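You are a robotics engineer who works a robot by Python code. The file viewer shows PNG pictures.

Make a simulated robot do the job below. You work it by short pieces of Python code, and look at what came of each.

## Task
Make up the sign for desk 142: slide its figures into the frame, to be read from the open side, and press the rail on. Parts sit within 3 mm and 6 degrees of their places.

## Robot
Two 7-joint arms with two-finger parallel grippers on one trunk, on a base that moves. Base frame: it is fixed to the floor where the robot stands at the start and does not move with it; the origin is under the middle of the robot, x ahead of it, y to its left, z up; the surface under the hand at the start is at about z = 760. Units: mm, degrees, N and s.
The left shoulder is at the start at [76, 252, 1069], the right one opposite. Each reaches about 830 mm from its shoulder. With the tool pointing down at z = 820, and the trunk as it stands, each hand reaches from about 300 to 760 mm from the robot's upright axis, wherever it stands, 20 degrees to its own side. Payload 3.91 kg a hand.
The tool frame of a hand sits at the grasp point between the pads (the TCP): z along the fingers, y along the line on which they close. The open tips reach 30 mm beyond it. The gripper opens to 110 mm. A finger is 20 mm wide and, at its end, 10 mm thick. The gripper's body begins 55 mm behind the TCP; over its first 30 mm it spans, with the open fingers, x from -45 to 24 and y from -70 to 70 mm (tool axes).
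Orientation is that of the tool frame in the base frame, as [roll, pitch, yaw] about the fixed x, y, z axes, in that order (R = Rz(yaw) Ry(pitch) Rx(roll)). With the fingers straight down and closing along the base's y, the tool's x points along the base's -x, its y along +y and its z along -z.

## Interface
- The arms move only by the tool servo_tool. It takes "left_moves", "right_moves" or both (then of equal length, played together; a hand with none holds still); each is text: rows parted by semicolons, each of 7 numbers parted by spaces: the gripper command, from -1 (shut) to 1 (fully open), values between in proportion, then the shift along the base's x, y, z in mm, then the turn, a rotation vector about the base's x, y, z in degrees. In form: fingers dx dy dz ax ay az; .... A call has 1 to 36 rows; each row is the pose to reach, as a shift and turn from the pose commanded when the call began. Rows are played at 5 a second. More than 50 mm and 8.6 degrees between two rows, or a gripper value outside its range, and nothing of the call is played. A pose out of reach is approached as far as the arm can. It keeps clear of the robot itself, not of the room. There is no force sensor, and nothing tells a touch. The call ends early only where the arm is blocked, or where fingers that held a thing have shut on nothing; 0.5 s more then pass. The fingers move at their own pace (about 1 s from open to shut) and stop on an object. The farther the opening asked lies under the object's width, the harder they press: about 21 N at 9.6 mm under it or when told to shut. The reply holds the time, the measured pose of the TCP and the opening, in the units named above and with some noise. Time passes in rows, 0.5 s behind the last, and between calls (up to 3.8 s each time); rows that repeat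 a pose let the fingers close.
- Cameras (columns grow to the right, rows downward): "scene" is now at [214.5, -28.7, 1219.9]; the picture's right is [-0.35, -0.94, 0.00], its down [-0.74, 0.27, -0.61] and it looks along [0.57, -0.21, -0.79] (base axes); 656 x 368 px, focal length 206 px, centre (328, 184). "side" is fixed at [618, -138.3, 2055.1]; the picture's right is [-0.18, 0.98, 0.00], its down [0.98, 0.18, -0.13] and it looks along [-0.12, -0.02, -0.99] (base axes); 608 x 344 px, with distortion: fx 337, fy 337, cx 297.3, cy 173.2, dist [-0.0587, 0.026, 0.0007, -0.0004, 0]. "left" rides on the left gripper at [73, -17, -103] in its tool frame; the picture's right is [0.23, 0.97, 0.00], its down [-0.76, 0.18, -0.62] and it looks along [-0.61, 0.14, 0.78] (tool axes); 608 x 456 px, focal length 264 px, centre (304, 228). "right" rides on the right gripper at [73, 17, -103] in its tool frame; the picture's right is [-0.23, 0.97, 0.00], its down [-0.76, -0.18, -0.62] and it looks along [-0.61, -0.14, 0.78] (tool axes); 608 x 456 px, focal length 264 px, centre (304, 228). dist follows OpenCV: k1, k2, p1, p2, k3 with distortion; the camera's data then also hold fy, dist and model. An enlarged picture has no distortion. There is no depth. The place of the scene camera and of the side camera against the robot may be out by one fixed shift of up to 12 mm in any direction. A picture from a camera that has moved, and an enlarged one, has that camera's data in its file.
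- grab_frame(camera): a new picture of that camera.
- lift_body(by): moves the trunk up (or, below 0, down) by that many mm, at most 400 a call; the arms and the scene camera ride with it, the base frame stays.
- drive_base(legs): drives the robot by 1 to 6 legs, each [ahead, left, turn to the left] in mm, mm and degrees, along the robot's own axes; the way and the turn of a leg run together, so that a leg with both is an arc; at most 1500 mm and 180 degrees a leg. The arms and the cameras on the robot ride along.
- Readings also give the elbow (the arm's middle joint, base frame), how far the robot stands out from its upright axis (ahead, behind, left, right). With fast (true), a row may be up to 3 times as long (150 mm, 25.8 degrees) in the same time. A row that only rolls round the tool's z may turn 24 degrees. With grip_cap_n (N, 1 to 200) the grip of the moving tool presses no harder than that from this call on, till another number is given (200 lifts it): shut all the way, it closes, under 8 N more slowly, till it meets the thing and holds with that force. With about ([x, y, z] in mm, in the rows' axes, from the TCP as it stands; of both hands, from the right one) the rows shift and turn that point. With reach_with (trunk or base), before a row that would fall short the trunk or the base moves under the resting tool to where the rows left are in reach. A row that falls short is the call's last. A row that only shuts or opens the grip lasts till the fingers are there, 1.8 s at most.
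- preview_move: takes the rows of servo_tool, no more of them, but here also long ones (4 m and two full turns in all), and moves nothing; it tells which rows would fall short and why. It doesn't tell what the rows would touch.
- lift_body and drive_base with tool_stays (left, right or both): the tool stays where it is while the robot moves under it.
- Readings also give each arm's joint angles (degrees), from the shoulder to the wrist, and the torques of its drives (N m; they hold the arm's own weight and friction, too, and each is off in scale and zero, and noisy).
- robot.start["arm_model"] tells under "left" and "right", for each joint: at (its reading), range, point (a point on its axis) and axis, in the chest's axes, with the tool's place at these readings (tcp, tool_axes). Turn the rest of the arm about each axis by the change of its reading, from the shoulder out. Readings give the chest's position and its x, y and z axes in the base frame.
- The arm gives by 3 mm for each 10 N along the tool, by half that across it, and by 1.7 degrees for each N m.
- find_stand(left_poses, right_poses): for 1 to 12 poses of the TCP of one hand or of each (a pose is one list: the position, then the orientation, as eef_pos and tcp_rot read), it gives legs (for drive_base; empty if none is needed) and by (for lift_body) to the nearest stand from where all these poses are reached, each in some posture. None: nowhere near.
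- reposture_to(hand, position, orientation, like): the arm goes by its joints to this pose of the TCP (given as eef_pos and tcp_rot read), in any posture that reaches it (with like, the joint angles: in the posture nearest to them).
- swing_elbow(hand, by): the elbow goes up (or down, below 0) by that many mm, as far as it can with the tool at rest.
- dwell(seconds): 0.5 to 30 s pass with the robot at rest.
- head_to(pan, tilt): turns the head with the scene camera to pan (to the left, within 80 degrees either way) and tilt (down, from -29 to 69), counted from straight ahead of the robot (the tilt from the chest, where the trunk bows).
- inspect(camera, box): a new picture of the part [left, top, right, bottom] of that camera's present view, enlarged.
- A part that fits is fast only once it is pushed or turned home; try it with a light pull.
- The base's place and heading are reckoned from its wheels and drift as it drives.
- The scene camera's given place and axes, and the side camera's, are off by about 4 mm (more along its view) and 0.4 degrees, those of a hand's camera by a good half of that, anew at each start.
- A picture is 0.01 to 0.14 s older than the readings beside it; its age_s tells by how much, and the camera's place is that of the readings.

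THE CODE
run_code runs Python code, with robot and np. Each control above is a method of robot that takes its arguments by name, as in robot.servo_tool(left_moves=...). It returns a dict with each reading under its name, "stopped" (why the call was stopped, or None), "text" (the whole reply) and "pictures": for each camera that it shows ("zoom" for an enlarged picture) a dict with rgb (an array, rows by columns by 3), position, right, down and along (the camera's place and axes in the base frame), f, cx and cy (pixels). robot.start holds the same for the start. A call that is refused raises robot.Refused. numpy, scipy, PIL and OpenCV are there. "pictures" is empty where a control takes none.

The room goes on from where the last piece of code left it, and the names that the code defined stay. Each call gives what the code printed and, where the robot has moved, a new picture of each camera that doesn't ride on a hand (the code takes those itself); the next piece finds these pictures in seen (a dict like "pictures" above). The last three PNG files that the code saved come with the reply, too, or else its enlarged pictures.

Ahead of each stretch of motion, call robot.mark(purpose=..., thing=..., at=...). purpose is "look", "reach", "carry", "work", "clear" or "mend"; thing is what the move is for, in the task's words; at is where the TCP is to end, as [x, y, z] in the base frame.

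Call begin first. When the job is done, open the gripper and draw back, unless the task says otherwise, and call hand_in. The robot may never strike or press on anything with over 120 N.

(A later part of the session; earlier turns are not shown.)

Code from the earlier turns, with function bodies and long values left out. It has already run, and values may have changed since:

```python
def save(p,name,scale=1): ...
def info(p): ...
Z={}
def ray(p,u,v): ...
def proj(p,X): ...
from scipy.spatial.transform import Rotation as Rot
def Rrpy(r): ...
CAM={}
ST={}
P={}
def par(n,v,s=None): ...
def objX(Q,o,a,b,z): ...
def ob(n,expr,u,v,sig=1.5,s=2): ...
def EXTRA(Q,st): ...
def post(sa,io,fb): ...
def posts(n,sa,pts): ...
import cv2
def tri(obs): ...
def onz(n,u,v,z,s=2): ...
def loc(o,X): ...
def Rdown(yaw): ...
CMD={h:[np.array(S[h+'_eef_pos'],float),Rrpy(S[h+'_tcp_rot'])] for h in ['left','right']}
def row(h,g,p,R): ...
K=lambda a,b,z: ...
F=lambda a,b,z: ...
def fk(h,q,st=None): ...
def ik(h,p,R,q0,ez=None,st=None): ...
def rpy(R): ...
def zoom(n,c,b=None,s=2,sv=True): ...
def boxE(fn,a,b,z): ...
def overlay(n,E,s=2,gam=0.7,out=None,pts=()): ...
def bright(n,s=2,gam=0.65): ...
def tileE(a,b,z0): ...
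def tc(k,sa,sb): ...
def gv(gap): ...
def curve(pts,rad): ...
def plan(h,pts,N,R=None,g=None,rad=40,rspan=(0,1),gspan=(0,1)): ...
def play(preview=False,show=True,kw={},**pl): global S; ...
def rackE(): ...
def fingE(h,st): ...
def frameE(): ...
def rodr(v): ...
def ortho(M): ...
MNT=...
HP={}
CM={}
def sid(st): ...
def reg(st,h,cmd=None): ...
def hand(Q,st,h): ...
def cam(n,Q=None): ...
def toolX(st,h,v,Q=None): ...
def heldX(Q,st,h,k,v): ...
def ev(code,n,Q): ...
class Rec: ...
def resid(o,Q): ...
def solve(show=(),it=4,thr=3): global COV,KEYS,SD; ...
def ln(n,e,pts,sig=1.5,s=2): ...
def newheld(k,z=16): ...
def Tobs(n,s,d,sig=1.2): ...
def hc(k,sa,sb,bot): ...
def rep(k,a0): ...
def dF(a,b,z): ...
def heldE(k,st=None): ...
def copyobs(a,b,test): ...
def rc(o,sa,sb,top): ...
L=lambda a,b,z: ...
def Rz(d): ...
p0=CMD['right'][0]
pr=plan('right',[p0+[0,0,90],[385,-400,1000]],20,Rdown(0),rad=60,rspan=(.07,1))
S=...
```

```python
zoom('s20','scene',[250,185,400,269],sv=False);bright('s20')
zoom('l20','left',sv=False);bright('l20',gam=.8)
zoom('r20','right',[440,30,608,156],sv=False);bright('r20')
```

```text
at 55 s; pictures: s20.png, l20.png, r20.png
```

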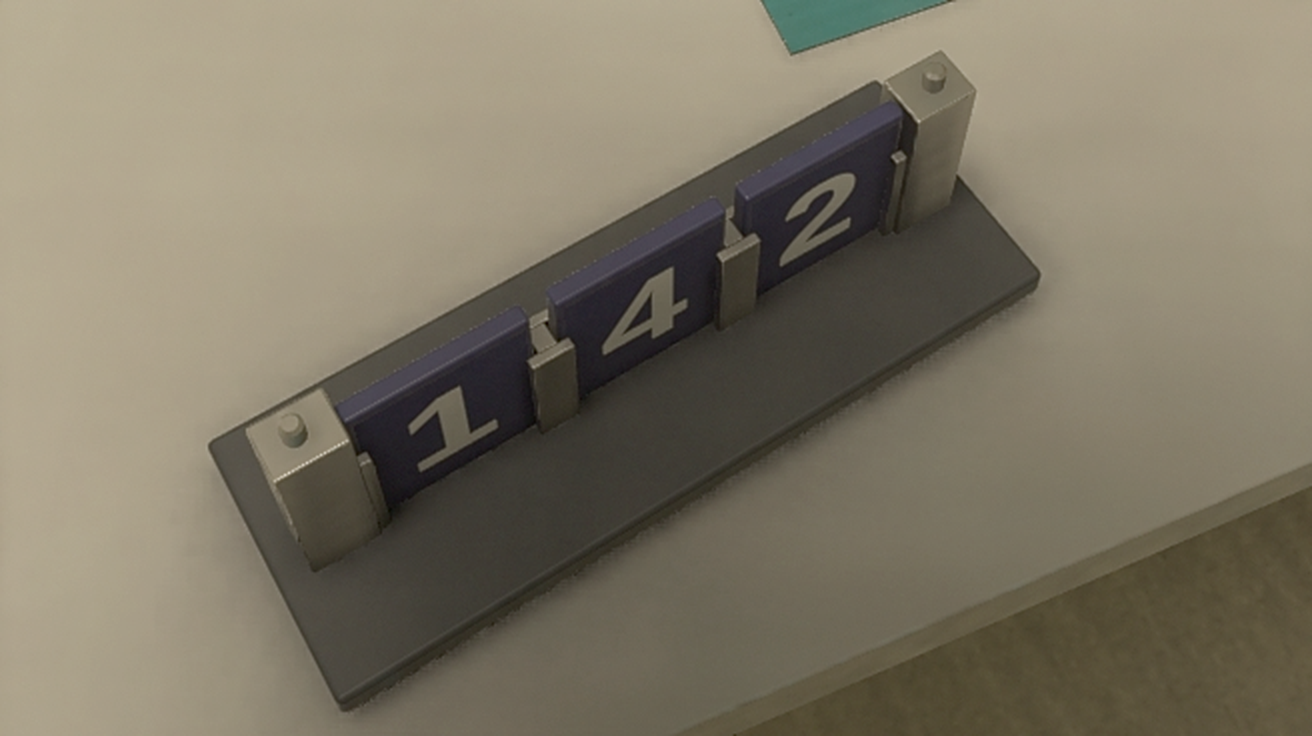

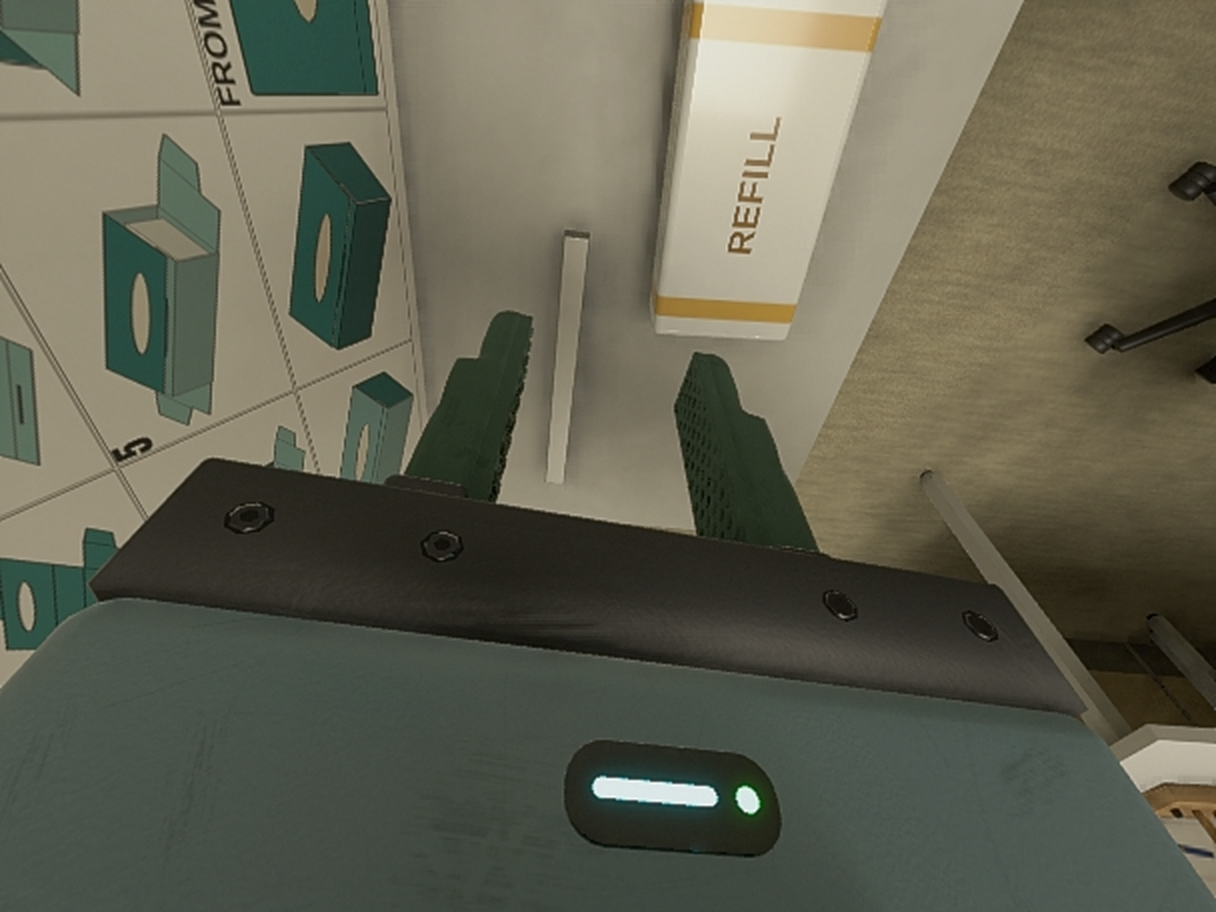

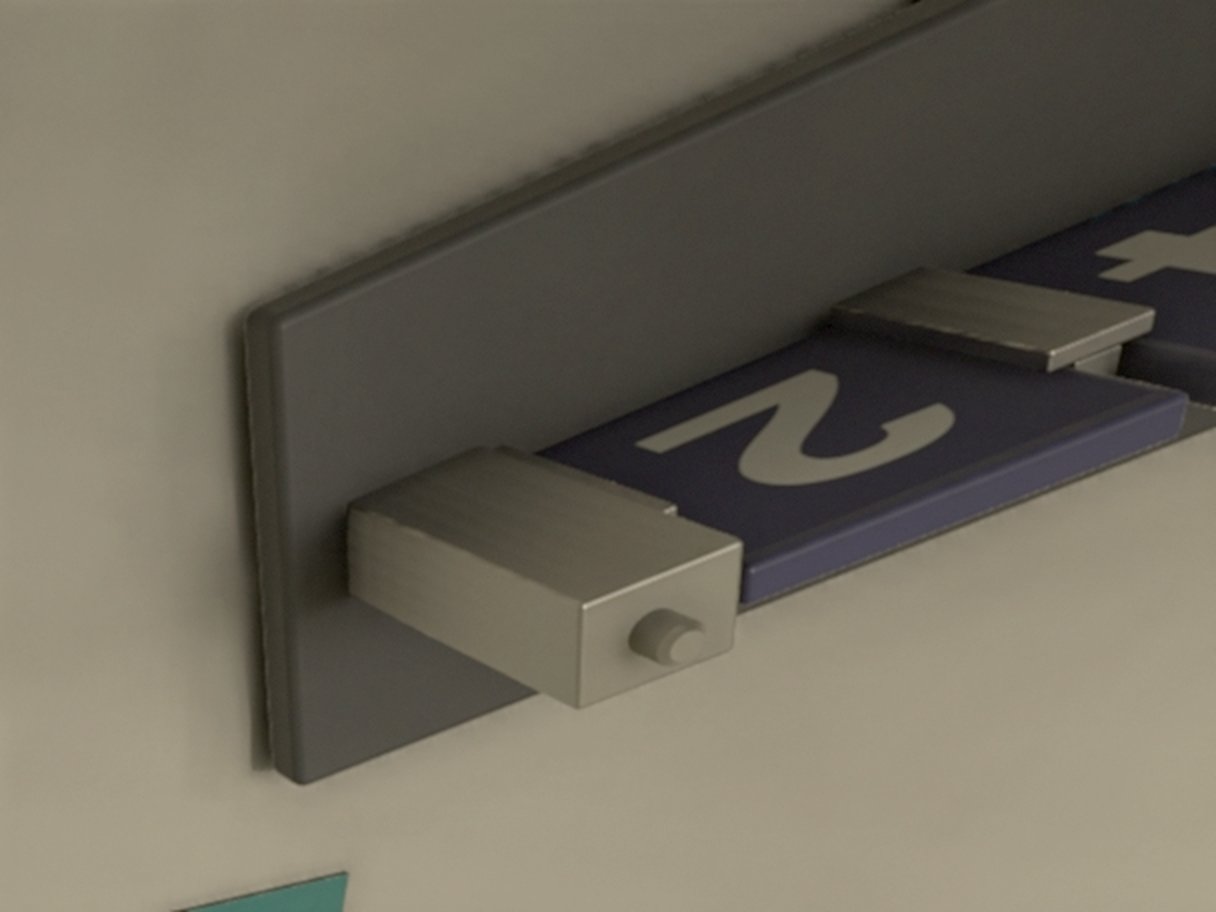

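```python
zoom('l21','left',[185,105,380,251],sv=False);bright('l21',gam=1)
zoom('s21','scene',[0,245,110,307],sv=False);bright('s21',gam=.8)
zoom('s22','scene',[380,120,510,193],sv=False);bright('s22',gam=.7)
```

```text
at 55 s; pictures: l21.png, s21.png, s22.png
```

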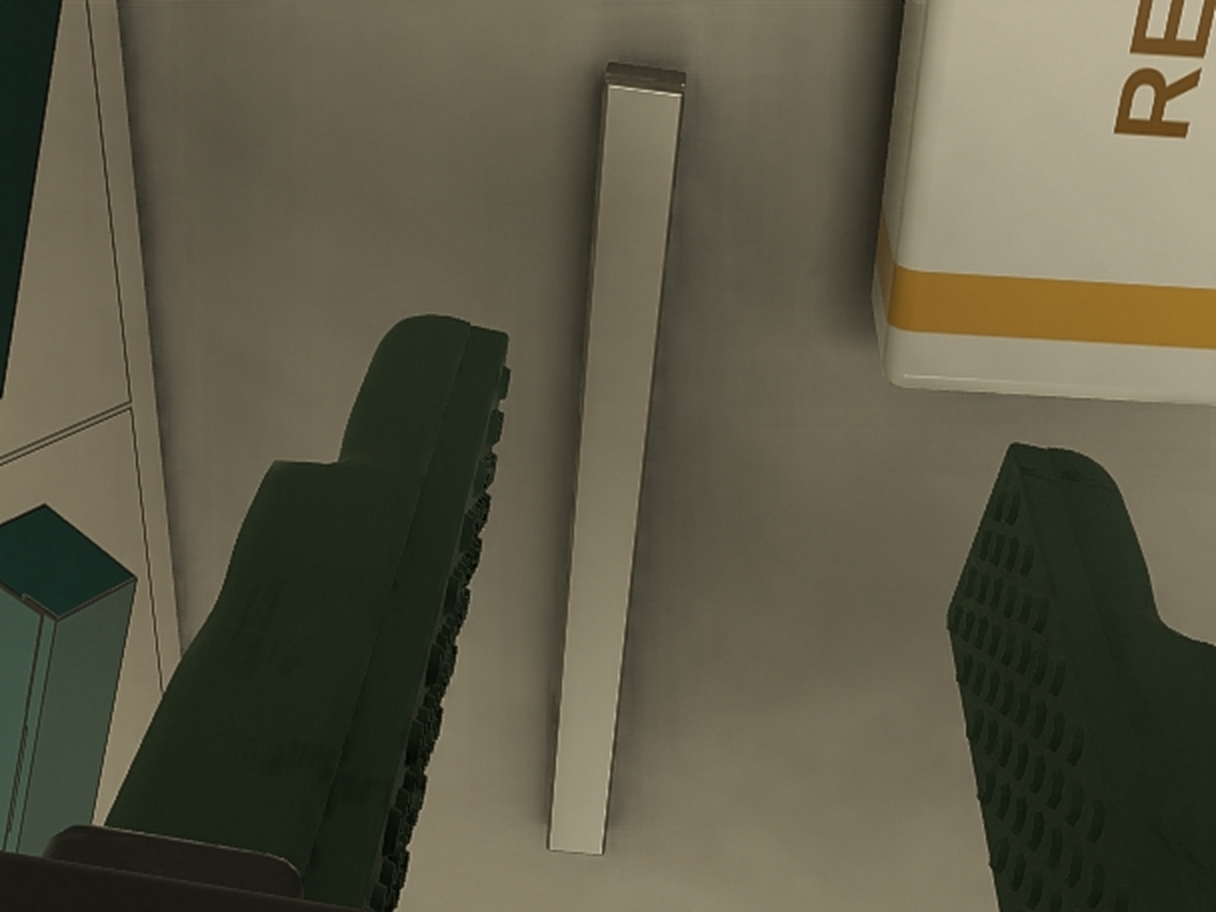

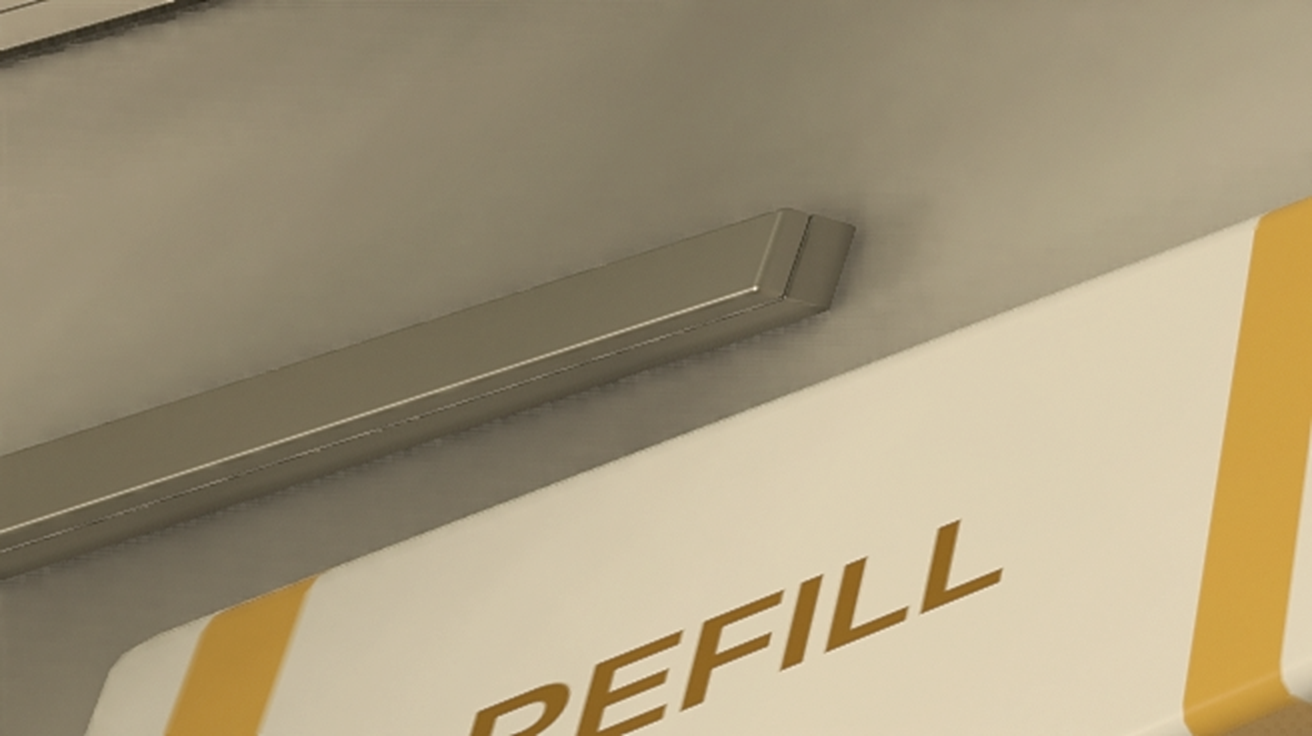

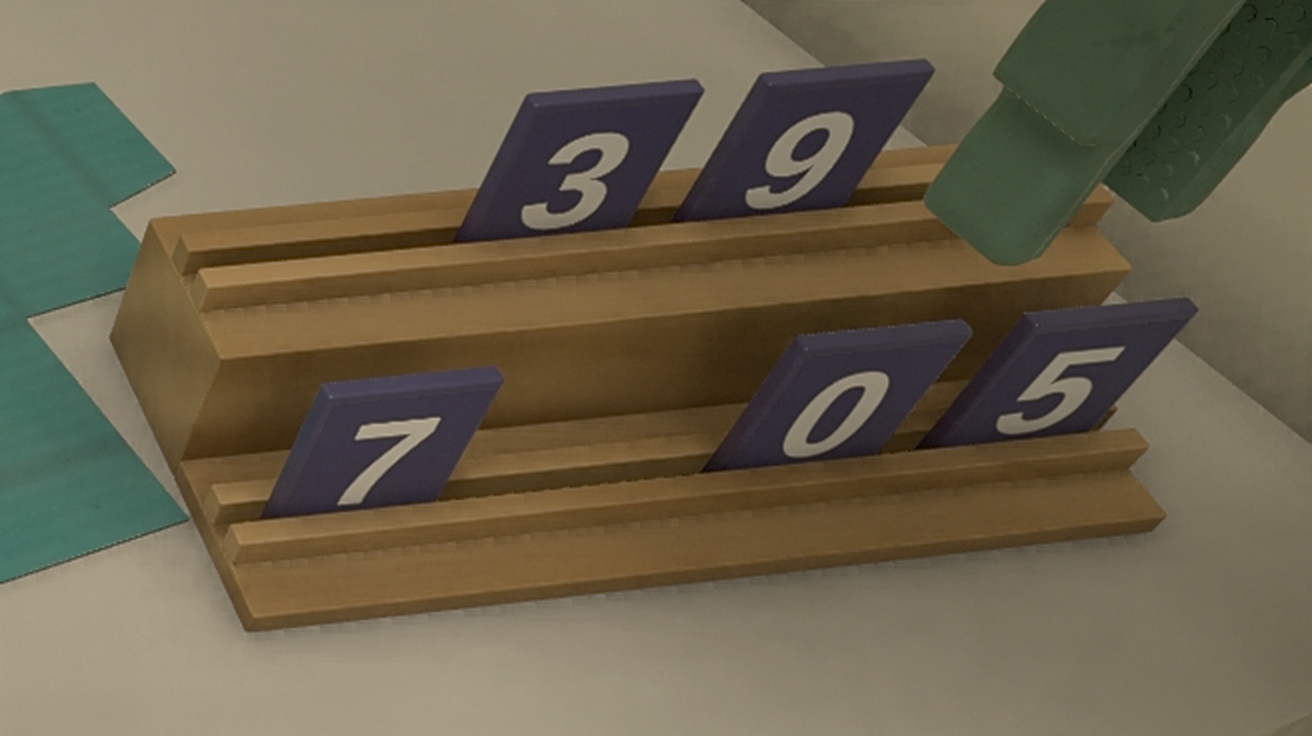

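```python
for k,s in dict(D_x=8,D_y=8,D_z=.5,D_yaw=1,D_sx=2.5,D_sy=2.5,D_sz=.5,D_srx=.1,D_sry=.1,D_srz=.1).items(): par(k,0,s)
C0=np.array([119.,76,0])
def drift(Q,st,p,R):
    if st['time_s']<54: return p,R
    D=rodr([0,0,Q['D_yaw']]);return C0+D@(p-C0)+[Q['D_x'],Q['D_y'],Q['D_z']],D@R
def hand(Q,st,h):
    k=reg(st,h);p,R=HP[k]
    return drift(Q,st,p+[Q[k+'t'+a] for a in 'xyz'],rodr([Q[k+'r'+a] for a in 'xyz'])@R)
def cam(n,Q=None):
    Q=P if Q is None else Q;p=Z[n];c=CAM[n]
    if c in MNT:
        hp_,R=hand(Q,ST[n],c);pos=hp_+R@MNT[c][0];M=R@MNT[c][1]
    else:
        if n not in CM or CM[n][0] is not p: CM[n]=(p,ortho(np.stack([p['right'],p['down'],p['along']],1)))
        pos=p['position'];M=CM[n][1]
        if c=='side': pos=Z['sframe']['position'];M=CM['sframe'][1]
        if c=='scene' and n in ST:
            k=sid(ST[n])+'sc'
            if k+'x' not in P:
                for a in 'xyz': par(k+a,0,.4)
            pos=pos+[Q[k+a] for a in 'xyz']
            if ST[n]['time_s']>54: pos,M=drift(Q,ST[n],pos+[Q['D_s'+a] for a in 'xyz'],rodr([Q['D_sr'+a] for a in 'xyz'])@M)
    M2=M@rodr([Q[c+'_r'+k] for k in 'xyz'])
    return dict(position=pos+M@np.array([Q[c+'_t'+k] for k in 'xyz']),right=M2[:,0],down=M2[:,1],along=M2[:,2],f=p['f'],cx=p['cx'],cy=p['cy'])
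posts('s20',1,[(274,481),(350,440),(320,387),(245,428)]);posts('s20',-1,[(976,90),(919,122),(884,82),(941,50)])
ob('s20',"F(pga,0,hg)",289,422);ob('s20',"F(-pga,0,hg)",936,70);ob('s20',"tp('c1')",791,54);ob('s20',"F(pa+pw,-pd,hb)",314,572,2.5)
posts('r20',-1,[(582,604),(744,542),(735,647),(579,709)]);ob('r20',"F(-pga,0,hg)",686,647);ob('r20',"tp('c1')",348,871,3);ob('r20',"F(-pa-pw,-pd,hb)",349,506,3)
Tobs('r20',-1,{'lf-':(1051,352),'lf+':(1155,311),'lb-':(1047,372)},1.5)
for n,L_ in [('l21',[(1,1,1,548,851),(1,-1,1,604,855),(-1,1,1,605,84),(-1,-1,1,684,95),(-1,1,0,608,61),(-1,-1,0,686,72)]),('s21',[(-1,1,1,782,207),(-1,-1,1,755,290),(-1,1,0,856,226),(-1,-1,0,830,309)])]:
    for sa,sb,t,u,v in L_: ob(n,rc('L',sa,sb,t),u,v,2)
ob('l21',"tip('left',1,-1)",509,334,2.5);ob('l21',"tip('left',1,1)",1011,441,2.5)
ob('s22',"K(kl,0,kh2)",221,359,2);ob('s22',"K(-kl,0,kh2)",1130,267,2);ob('s22',"K(kl,kd2,kh2)",150,218,2);ob('s22',"tp('c2')",188,521,2)
solve(['D_','L_','rl','rw','rh','zt','F_','left','fL','hp','hg'],it=4)
for h in CMD: CMD[h]=list(hand(P,S,h))
print(loc('L',CMD['left'][0]),rpy(CMD['left'][1]))
```

```text
rms 0.672610899527388
D_srx=-0.04±0.05, D_sry=0.04±0.07, D_srz=0.02±0.07, D_sx=-0.28±0.93, D_sy=0.10±0.85, D_sz=0.04±0.42, D_x=-3.11±0.65, D_y=-1.29±0.75, D_yaw=-0.16±0.07, D_z=-0.14±0.38, F_x=480.19±0.23, F_y=-156.08±0.26, F_yaw=-7.86±0.05, L_x=786.44±0.76, L_y=411.19±0.82, L_yaw=-17.89±0.09, fL=30.54±0.67, hg=77.09±0.34, hp=70.05±0.31, left_rx=-0.23±0.09, left_ry=0.03±0.08, left_rz=0.07±0.07, left_tx=-0.02±0.21, left_ty=1.35±0.48, left_tz=-1.07±0.59, rh=12.88±0.23, rl=100.83±0.22, rw=7.66±0.09, zt=759.41±0.76
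[-126.32  -15.66  241.63] [-179.9845612013275, 0.01939663535784687, -113.52307200072168]
at 55 s; pictures: none, as the robot has not moved
```

```python
def row(h,g,p,R):
    D=Rz(-P['D_yaw']);d=D@(np.array(p)-CMD[h][0]);rv=D@Rot.from_matrix(R@CMD[h][1].T).as_rotvec(degrees=True)
    return f"{g:.4f} "+' '.join(f'{x:.3f}' for x in [*d,*rv])
RL=Rdown(P['L_yaw']+90);RFl=Rdown(P['F_yaw']+90)
print(robot.preview_move(left_moves=';'.join(row('left',0,p,R) for p,R in [(L(0,0,110),RL),(L(0,0,33),RL),(L(0,0,150),RL),(F(0,0,170),RFl),(F(0,0,90),RFl)]))['text'])
pl=plan('left',[L(0,0,115),L(0,0,34.5)],13,RL,gv(38),rad=55,rspan=(0,.7))
if 'every row' in play(True,left=pl): play(left=pl)
def railE(fn): return boxE(fn,(-P['rl'],P['rl']),(-P['rw'],P['rw']),(0,P['rh']))
zoom('l23','left',[130,0,490,270],sv=False);bright('l23',gam=.8);overlay('l23',railE(L),gam=.8)
zoom('d23','side',[385,245,505,313],sv=False);overlay('d23',railE(L)+fingE('left',S),gam=.8)
```

```text
every row is in reach
every row is in reach
left t 57.6 pos [789.9, 413.1, 792.5] err [ 3.46  1.91 -1.41] [-0.35 -0.1  -0.11] gap 38.3 
  q [120.2, 70.6, -105.7, 78.4, -86.7, 73.4, -80.5] tq [12.63, 0.09, 7.35, -0.37, 0.04, -0.09, 0.09] elbow [509.5, 526.0, 1068.3]
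at 58 s; pictures: scene, side, l23.png, l23_o.png, d23_o.png
```

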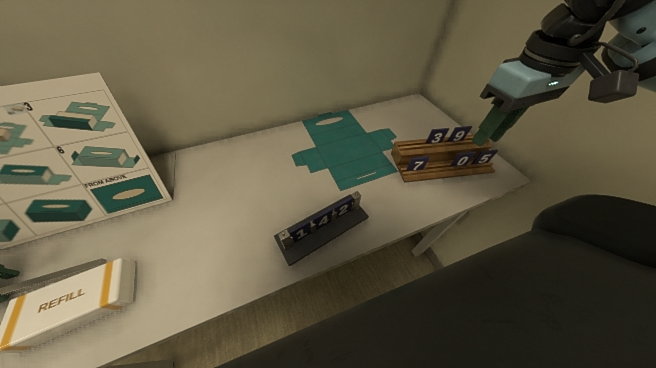

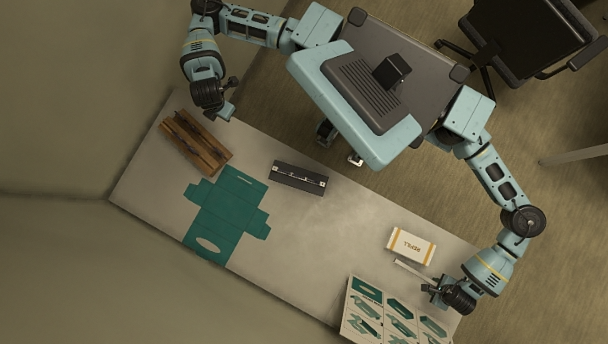

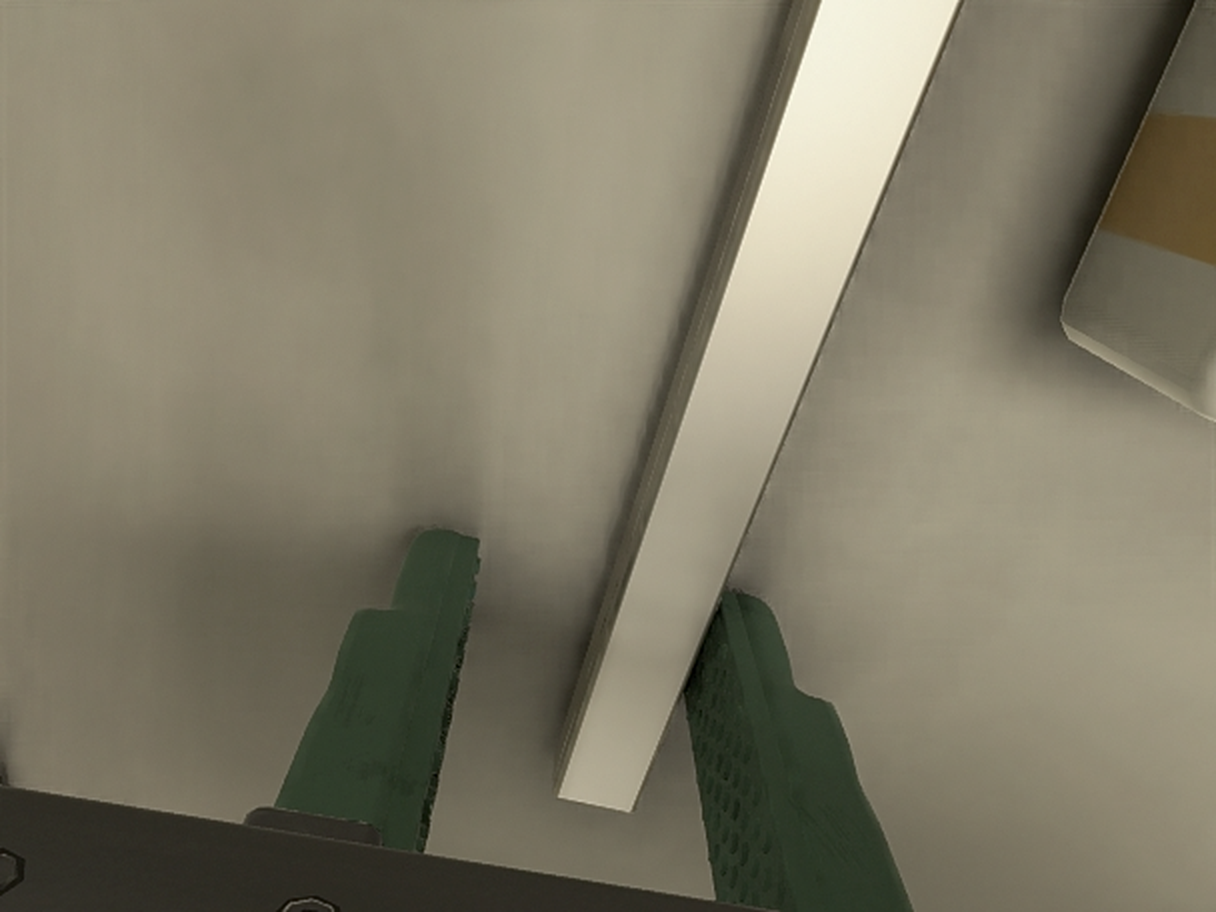

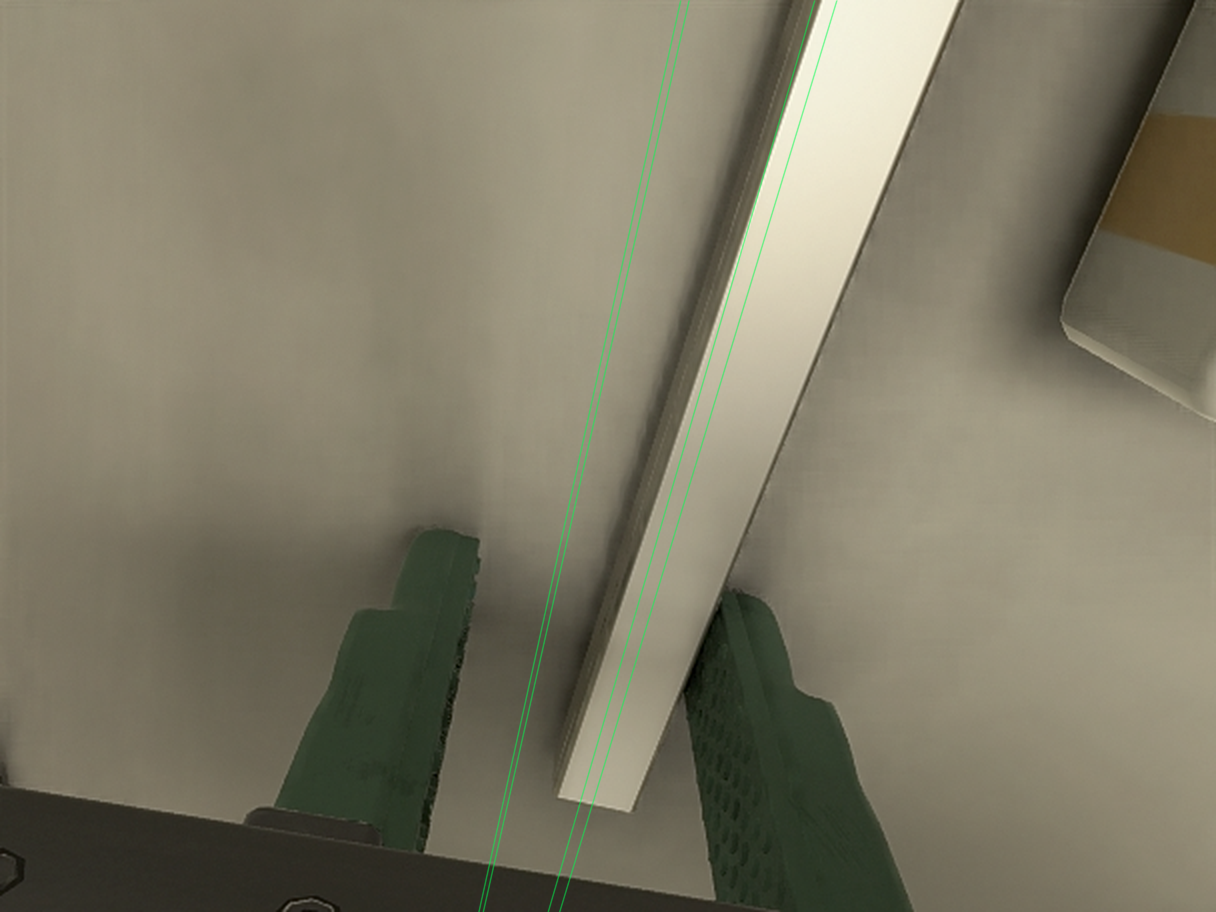

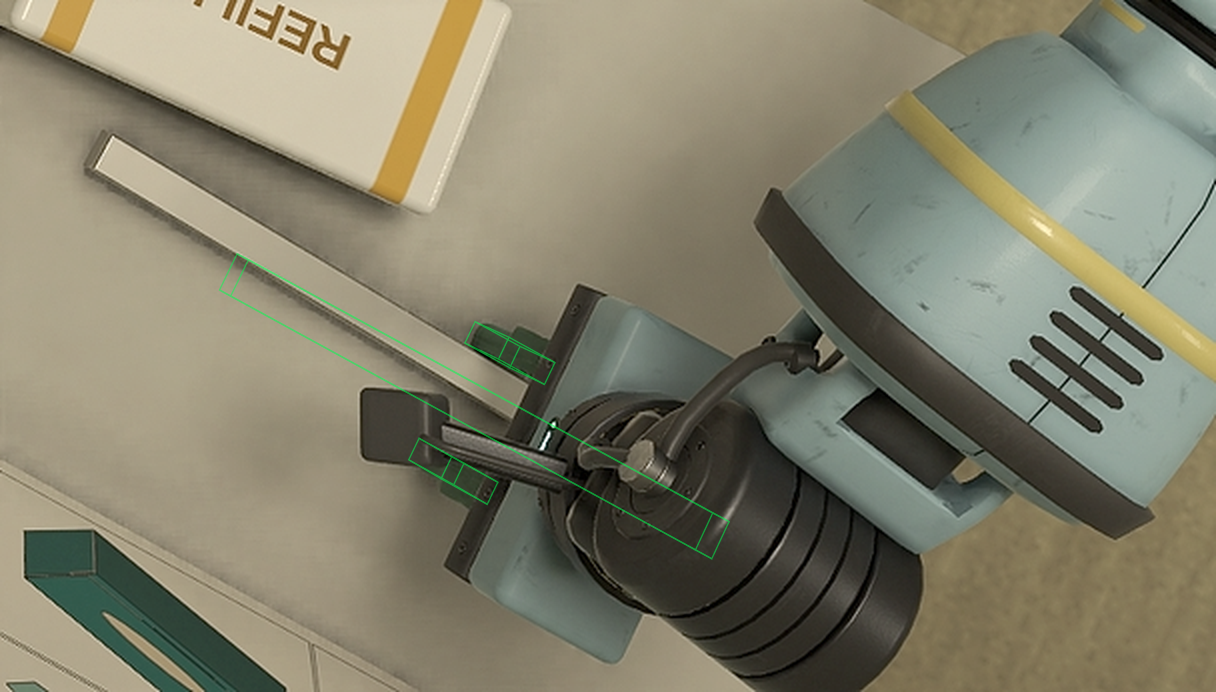

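```python
zoom('l24','left',[130,0,490,270],sv=False)
zoom('d24','side',[385,245,505,313],sv=False)
print('change since',np.abs(cv2.blur(Z['l24']['rgb'],(5,5)).astype(int)-cv2.blur(Z['l23']['rgb'],(5,5))).max())
X=L(-62,-12,0)
for k,v in dict(M_x=X[0],M_y=X[1],M_yaw=-20.5).items(): par(k,v)
for n,L_ in [('l23',[(1,1,1,558,797),(1,-1,1,634,813)]),('d23',[(-1,1,1,96,169),(-1,-1,1,115,135),(-1,-1,0,103,128),(-1,1,0,84,163)])]:
    for sa,sb,t,u,v in L_: ob(n,rc('M',sa,sb,t),u,v,2)
ln('l23',rc('M',1,1,1)+','+rc('M',-.1,1,1),[(817,3)],2);ln('l23',rc('M',1,-1,1)+','+rc('M',-.1,-1,1),[(962,3)],2)
ob('l23',"tip('left',1,-1)",480,540,2.5)
solve(['M_','rl','rw','rh','zt'],it=4)
M=lambda a,b,z:objX(P,'M',a,b,z)
print('hand',loc('M',hand(P,S,'left')[0]),'cmd',loc('M',CMD['left'][0]),'old centre',loc('M',L(0,0,0)))
print('box',[loc('M',onz('d23',u,v,P['zt']+39.8)) for u,v in [(402,204),(371,189),(430,213)]],loc('L',onz('d23',402,204,P['zt']+39.8)),loc('M',onz('l23',1061,320,P['zt'])))
overlay('l24',railE(M),gam=.8);overlay('d24',railE(M),gam=.8)
zoom('s24','scene',[0,235,140,314],sv=False);overlay('s24',railE(M)+fingE('left',S),gam=.8)
```

```text
change since 9
rms 0.6718337430843238
M_x=753.13±0.73, M_y=351.43±0.75, M_yaw=-20.31±0.19, rh=12.86±0.23, rl=100.66±0.19, rw=7.60±0.08, zt=759.32±0.76
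hand [67.44 10.6  34.24] cmd [67.6  10.5  34.59] old centre [66.97 10.49  0.  ]
box [array([ -4.44, -39.2 ,  39.8 ]), array([-16.95, -38.08,  39.8 ]), array([  6.06, -41.67,  39.8 ])] [-69.26 -52.66  39.8 ] [  6.16 -42.45   0.  ]
at 58 s; pictures: l24_o.png, d24_o.png, s24_o.png
```

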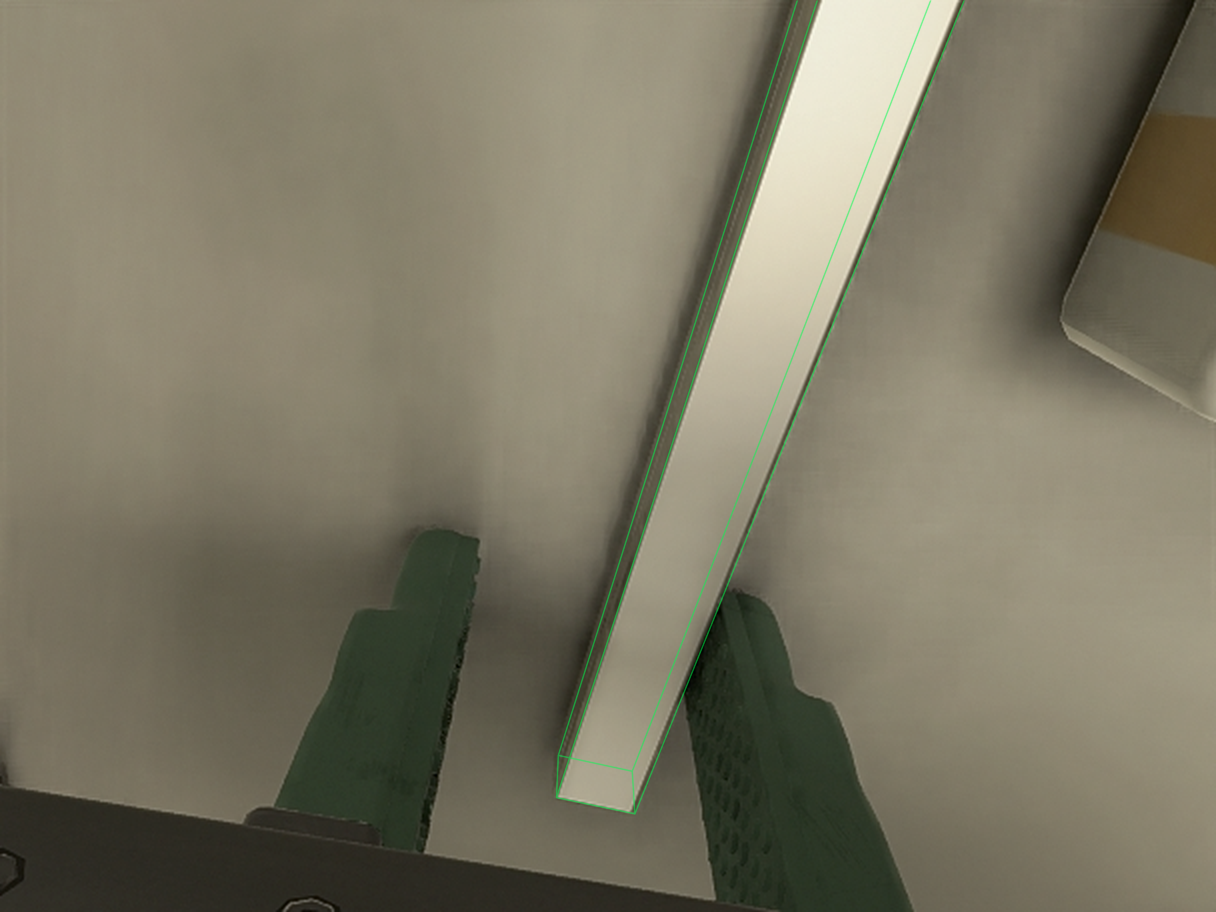

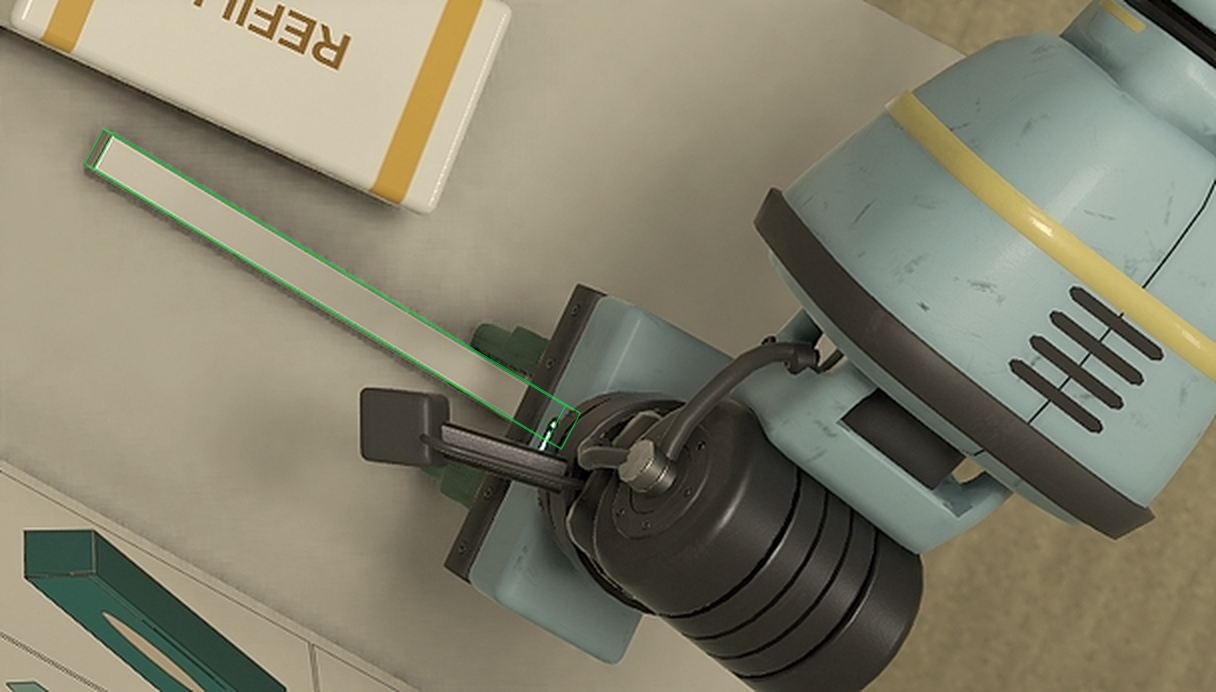

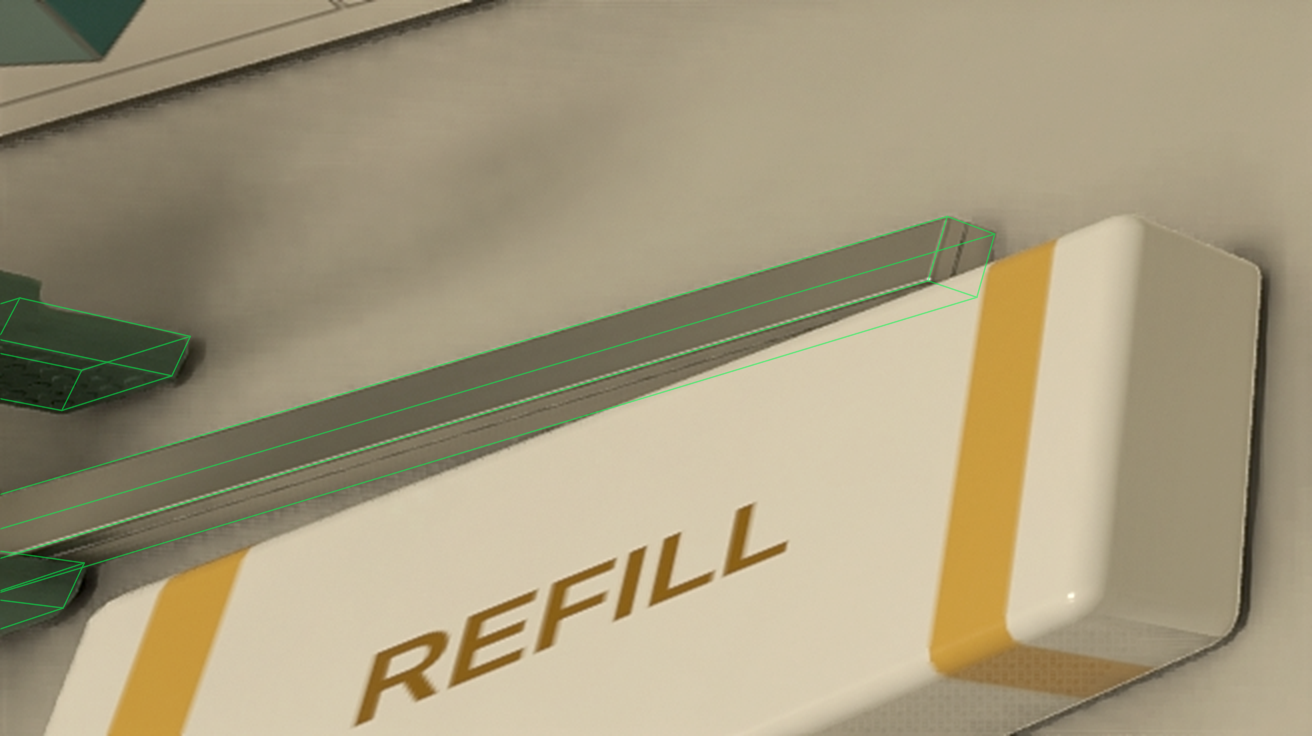

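```python
RM=Rdown(P['M_yaw']+90)
robot.mark(purpose='reach',thing='rail',at=M(0,0,33.2).round(1).tolist())
play(left=plan('left',[M(60,0,34.5),M(0,0,33.2)],7,RM,gv(28),rad=12,rspan=(0,.5),gspan=(.3,.55)))
zoom('l25','left',[130,0,490,270],sv=False);overlay('l25',railE(M),gam=.8)
zoom('d25','side',[385,245,505,313],sv=False);overlay('d25',railE(M)+fingE('left',S),gam=.8)
zoom('s25','scene',[0,235,140,314],sv=False);overlay('s25',railE(M)+fingE('left',S),gam=.8)
print('hand',loc('M',hand(P,S,'left')[0]))
```

```text
left t 59.3 pos [757.1, 352.8, 790.8] err [ 3.97  1.37 -1.72] [ 0.19 -0.07 -0.09] gap 27.9 
  q [123.2, 70.2, -108.9, 91.1, -89.8, 72.8, -69.5] tq [11.86, -1.0, 7.72, -0.48, 0.13, -0.14, 0.04] elbow [517.0, 522.9, 1073.1]
hand [-0.92  1.82 32.  ]
at 59 s; pictures: scene, side, l25_o.png, d25_o.png, s25_o.png
```

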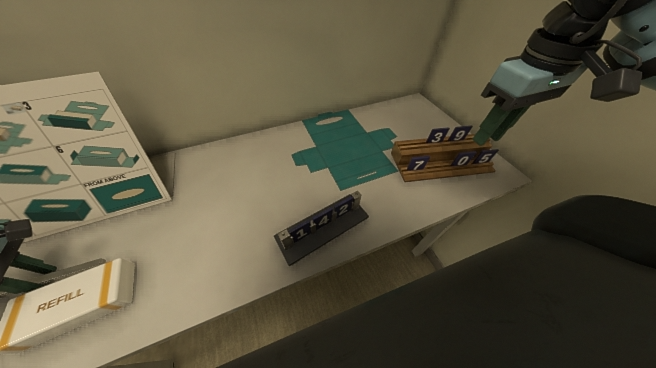

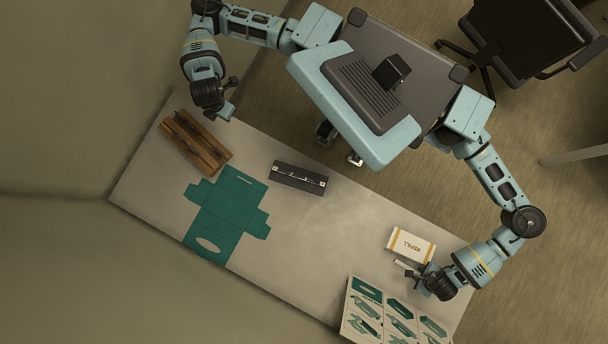

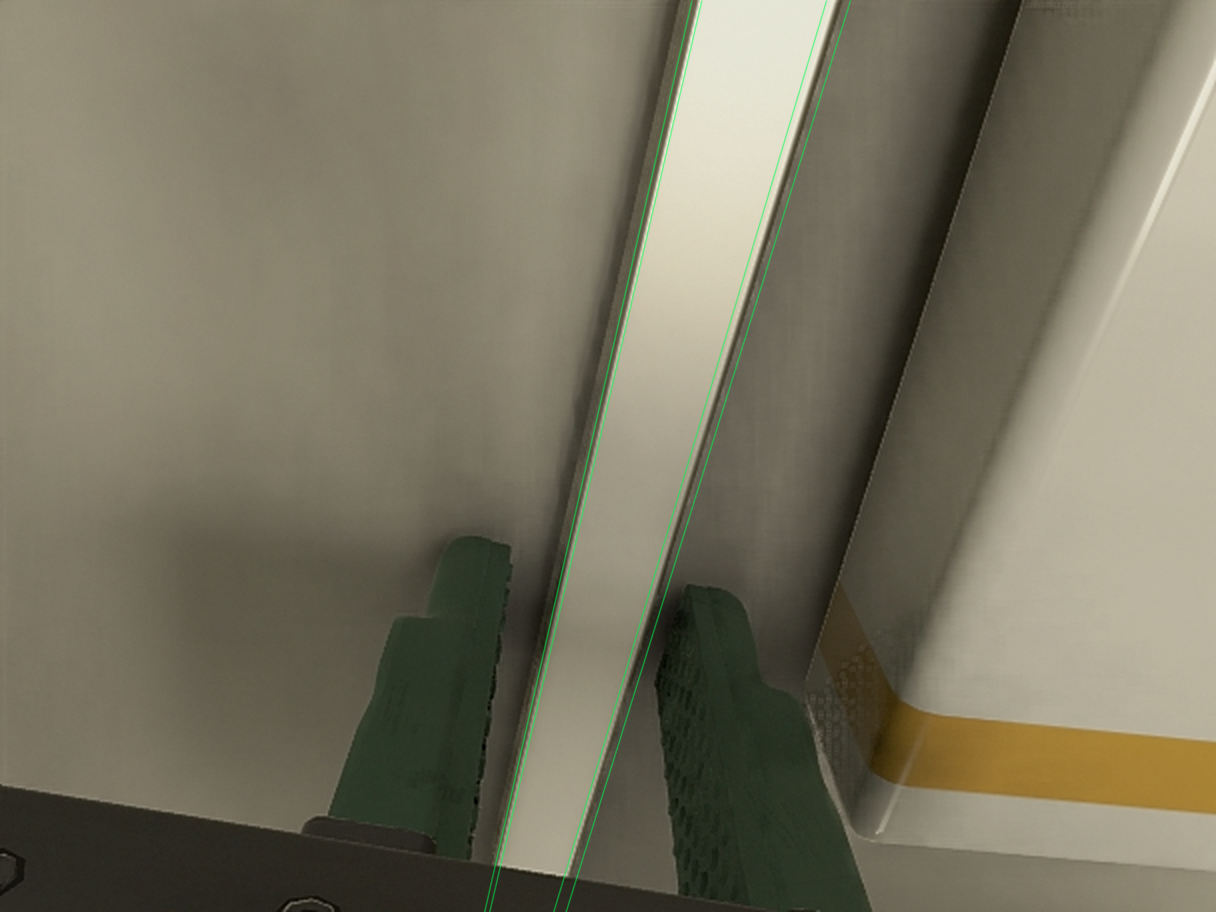

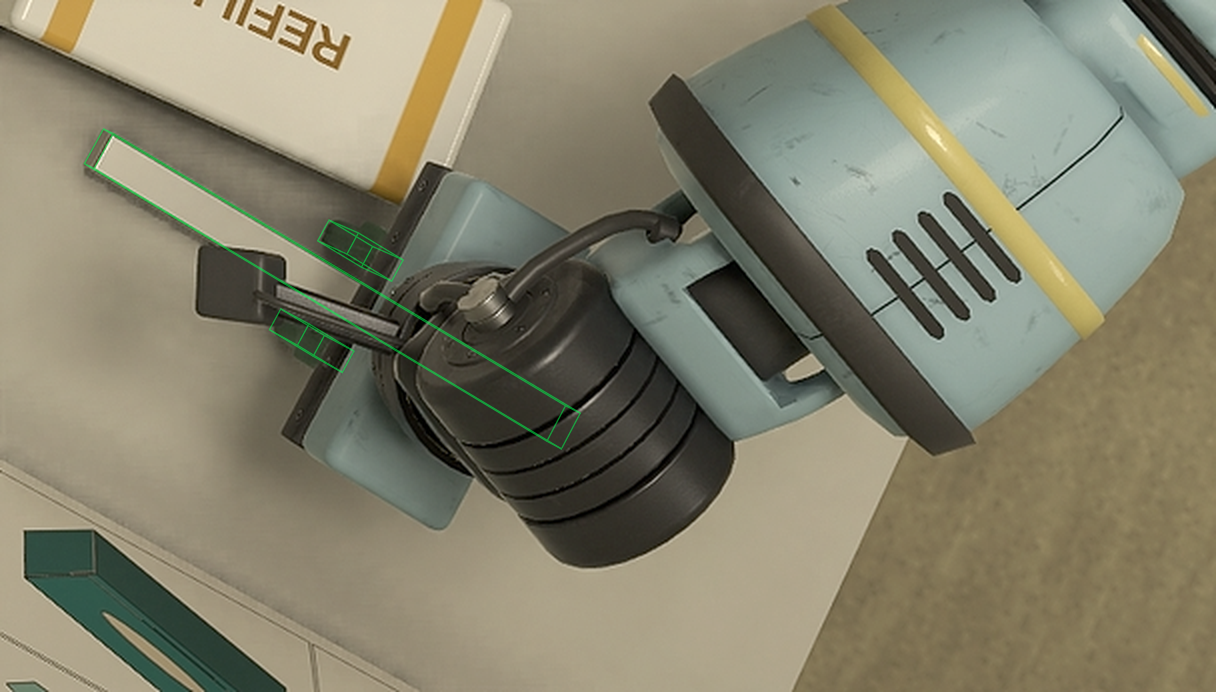

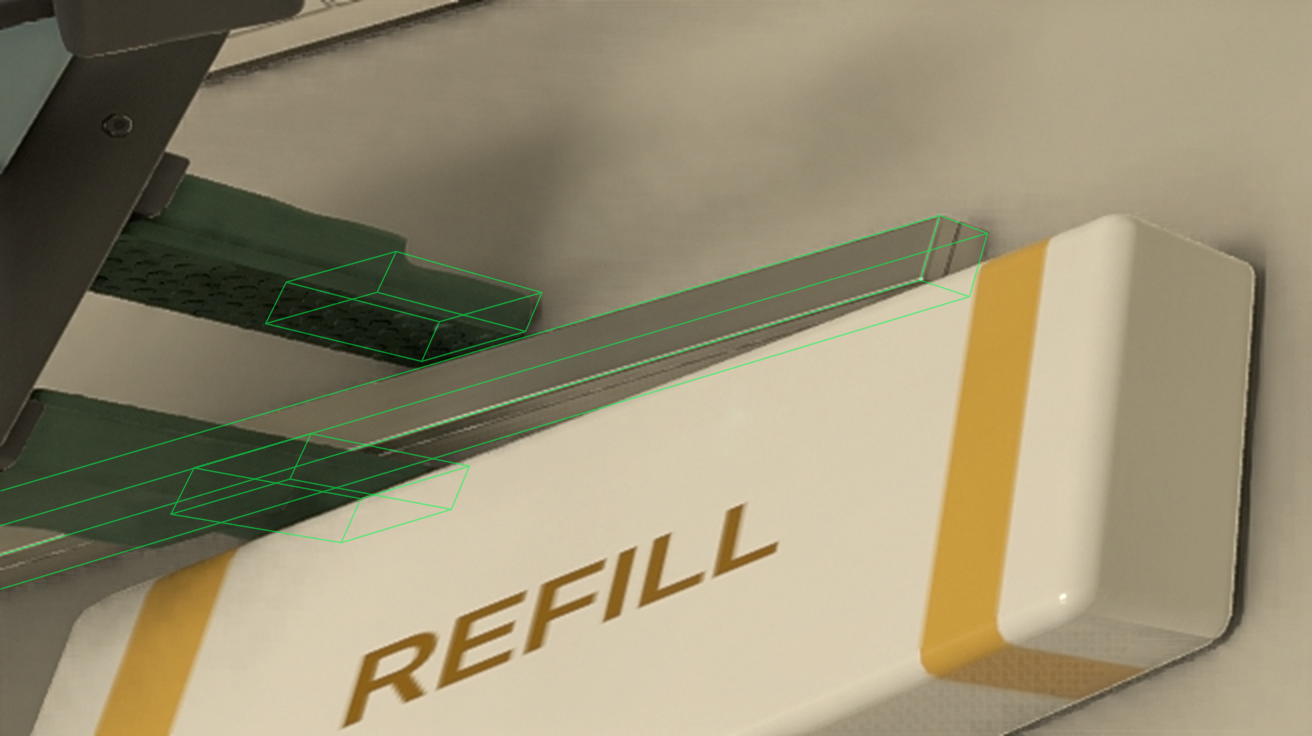

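```python
p0=CMD['left'][0]
play(left=[(-1,p0,RM)])
zoom('l26','left',[130,0,490,270],sv=False)
if 11<S['left_finger_gap']<16.5:
    robot.mark(purpose='carry',thing='rail',at=F(0,0,102.5).round(1).tolist())
    RFl=Rdown(P['F_yaw']+90)
    pl=plan('left',[p0+[0,0,115],F(0,0,170),F(0,0,118)],26,RFl,rad=[55,35],rspan=(.12,.9))
    if 'every row' in play(True,left=pl): play(left=pl)
    zoom('l27','left',[130,0,490,270],sv=False);bright('l27',gam=.7)
    zoom('s27','scene',[255,178,395,257],sv=False);bright('s27')
    zoom('r27','right',[480,70,608,166],sv=False);bright('r27')
```

```text
left t 59.9 pos [757.1, 352.8, 790.7] err [ 3.97  1.37 -1.82] [ 0.19 -0.07 -0.09] gap 15.3 
  q [123.2, 70.2, -108.9, 91.1, -89.8, 72.8, -69.5] tq [12.09, -0.5, 7.7, -0.17, 0.0, -0.14, 0.13] elbow [517.0, 522.9, 1073.1]
every row is in reach
left t 65.4 pos [483.5, -156.3, 875.5] err [ 3.32 -0.14 -1.82] [ 0.2  -0.03 -0.13] gap 15.3 
  q [128.5, -1.8, -99.1, 92.5, -83.1, 80.7, 15.1] tq [16.05, 0.86, 8.03, -0.83, 0.04, -0.1, 0.06] elbow [578.9, 132.9, 1114.2]
at 65 s; pictures: scene, side, l27.png, s27.png, r27.png
```

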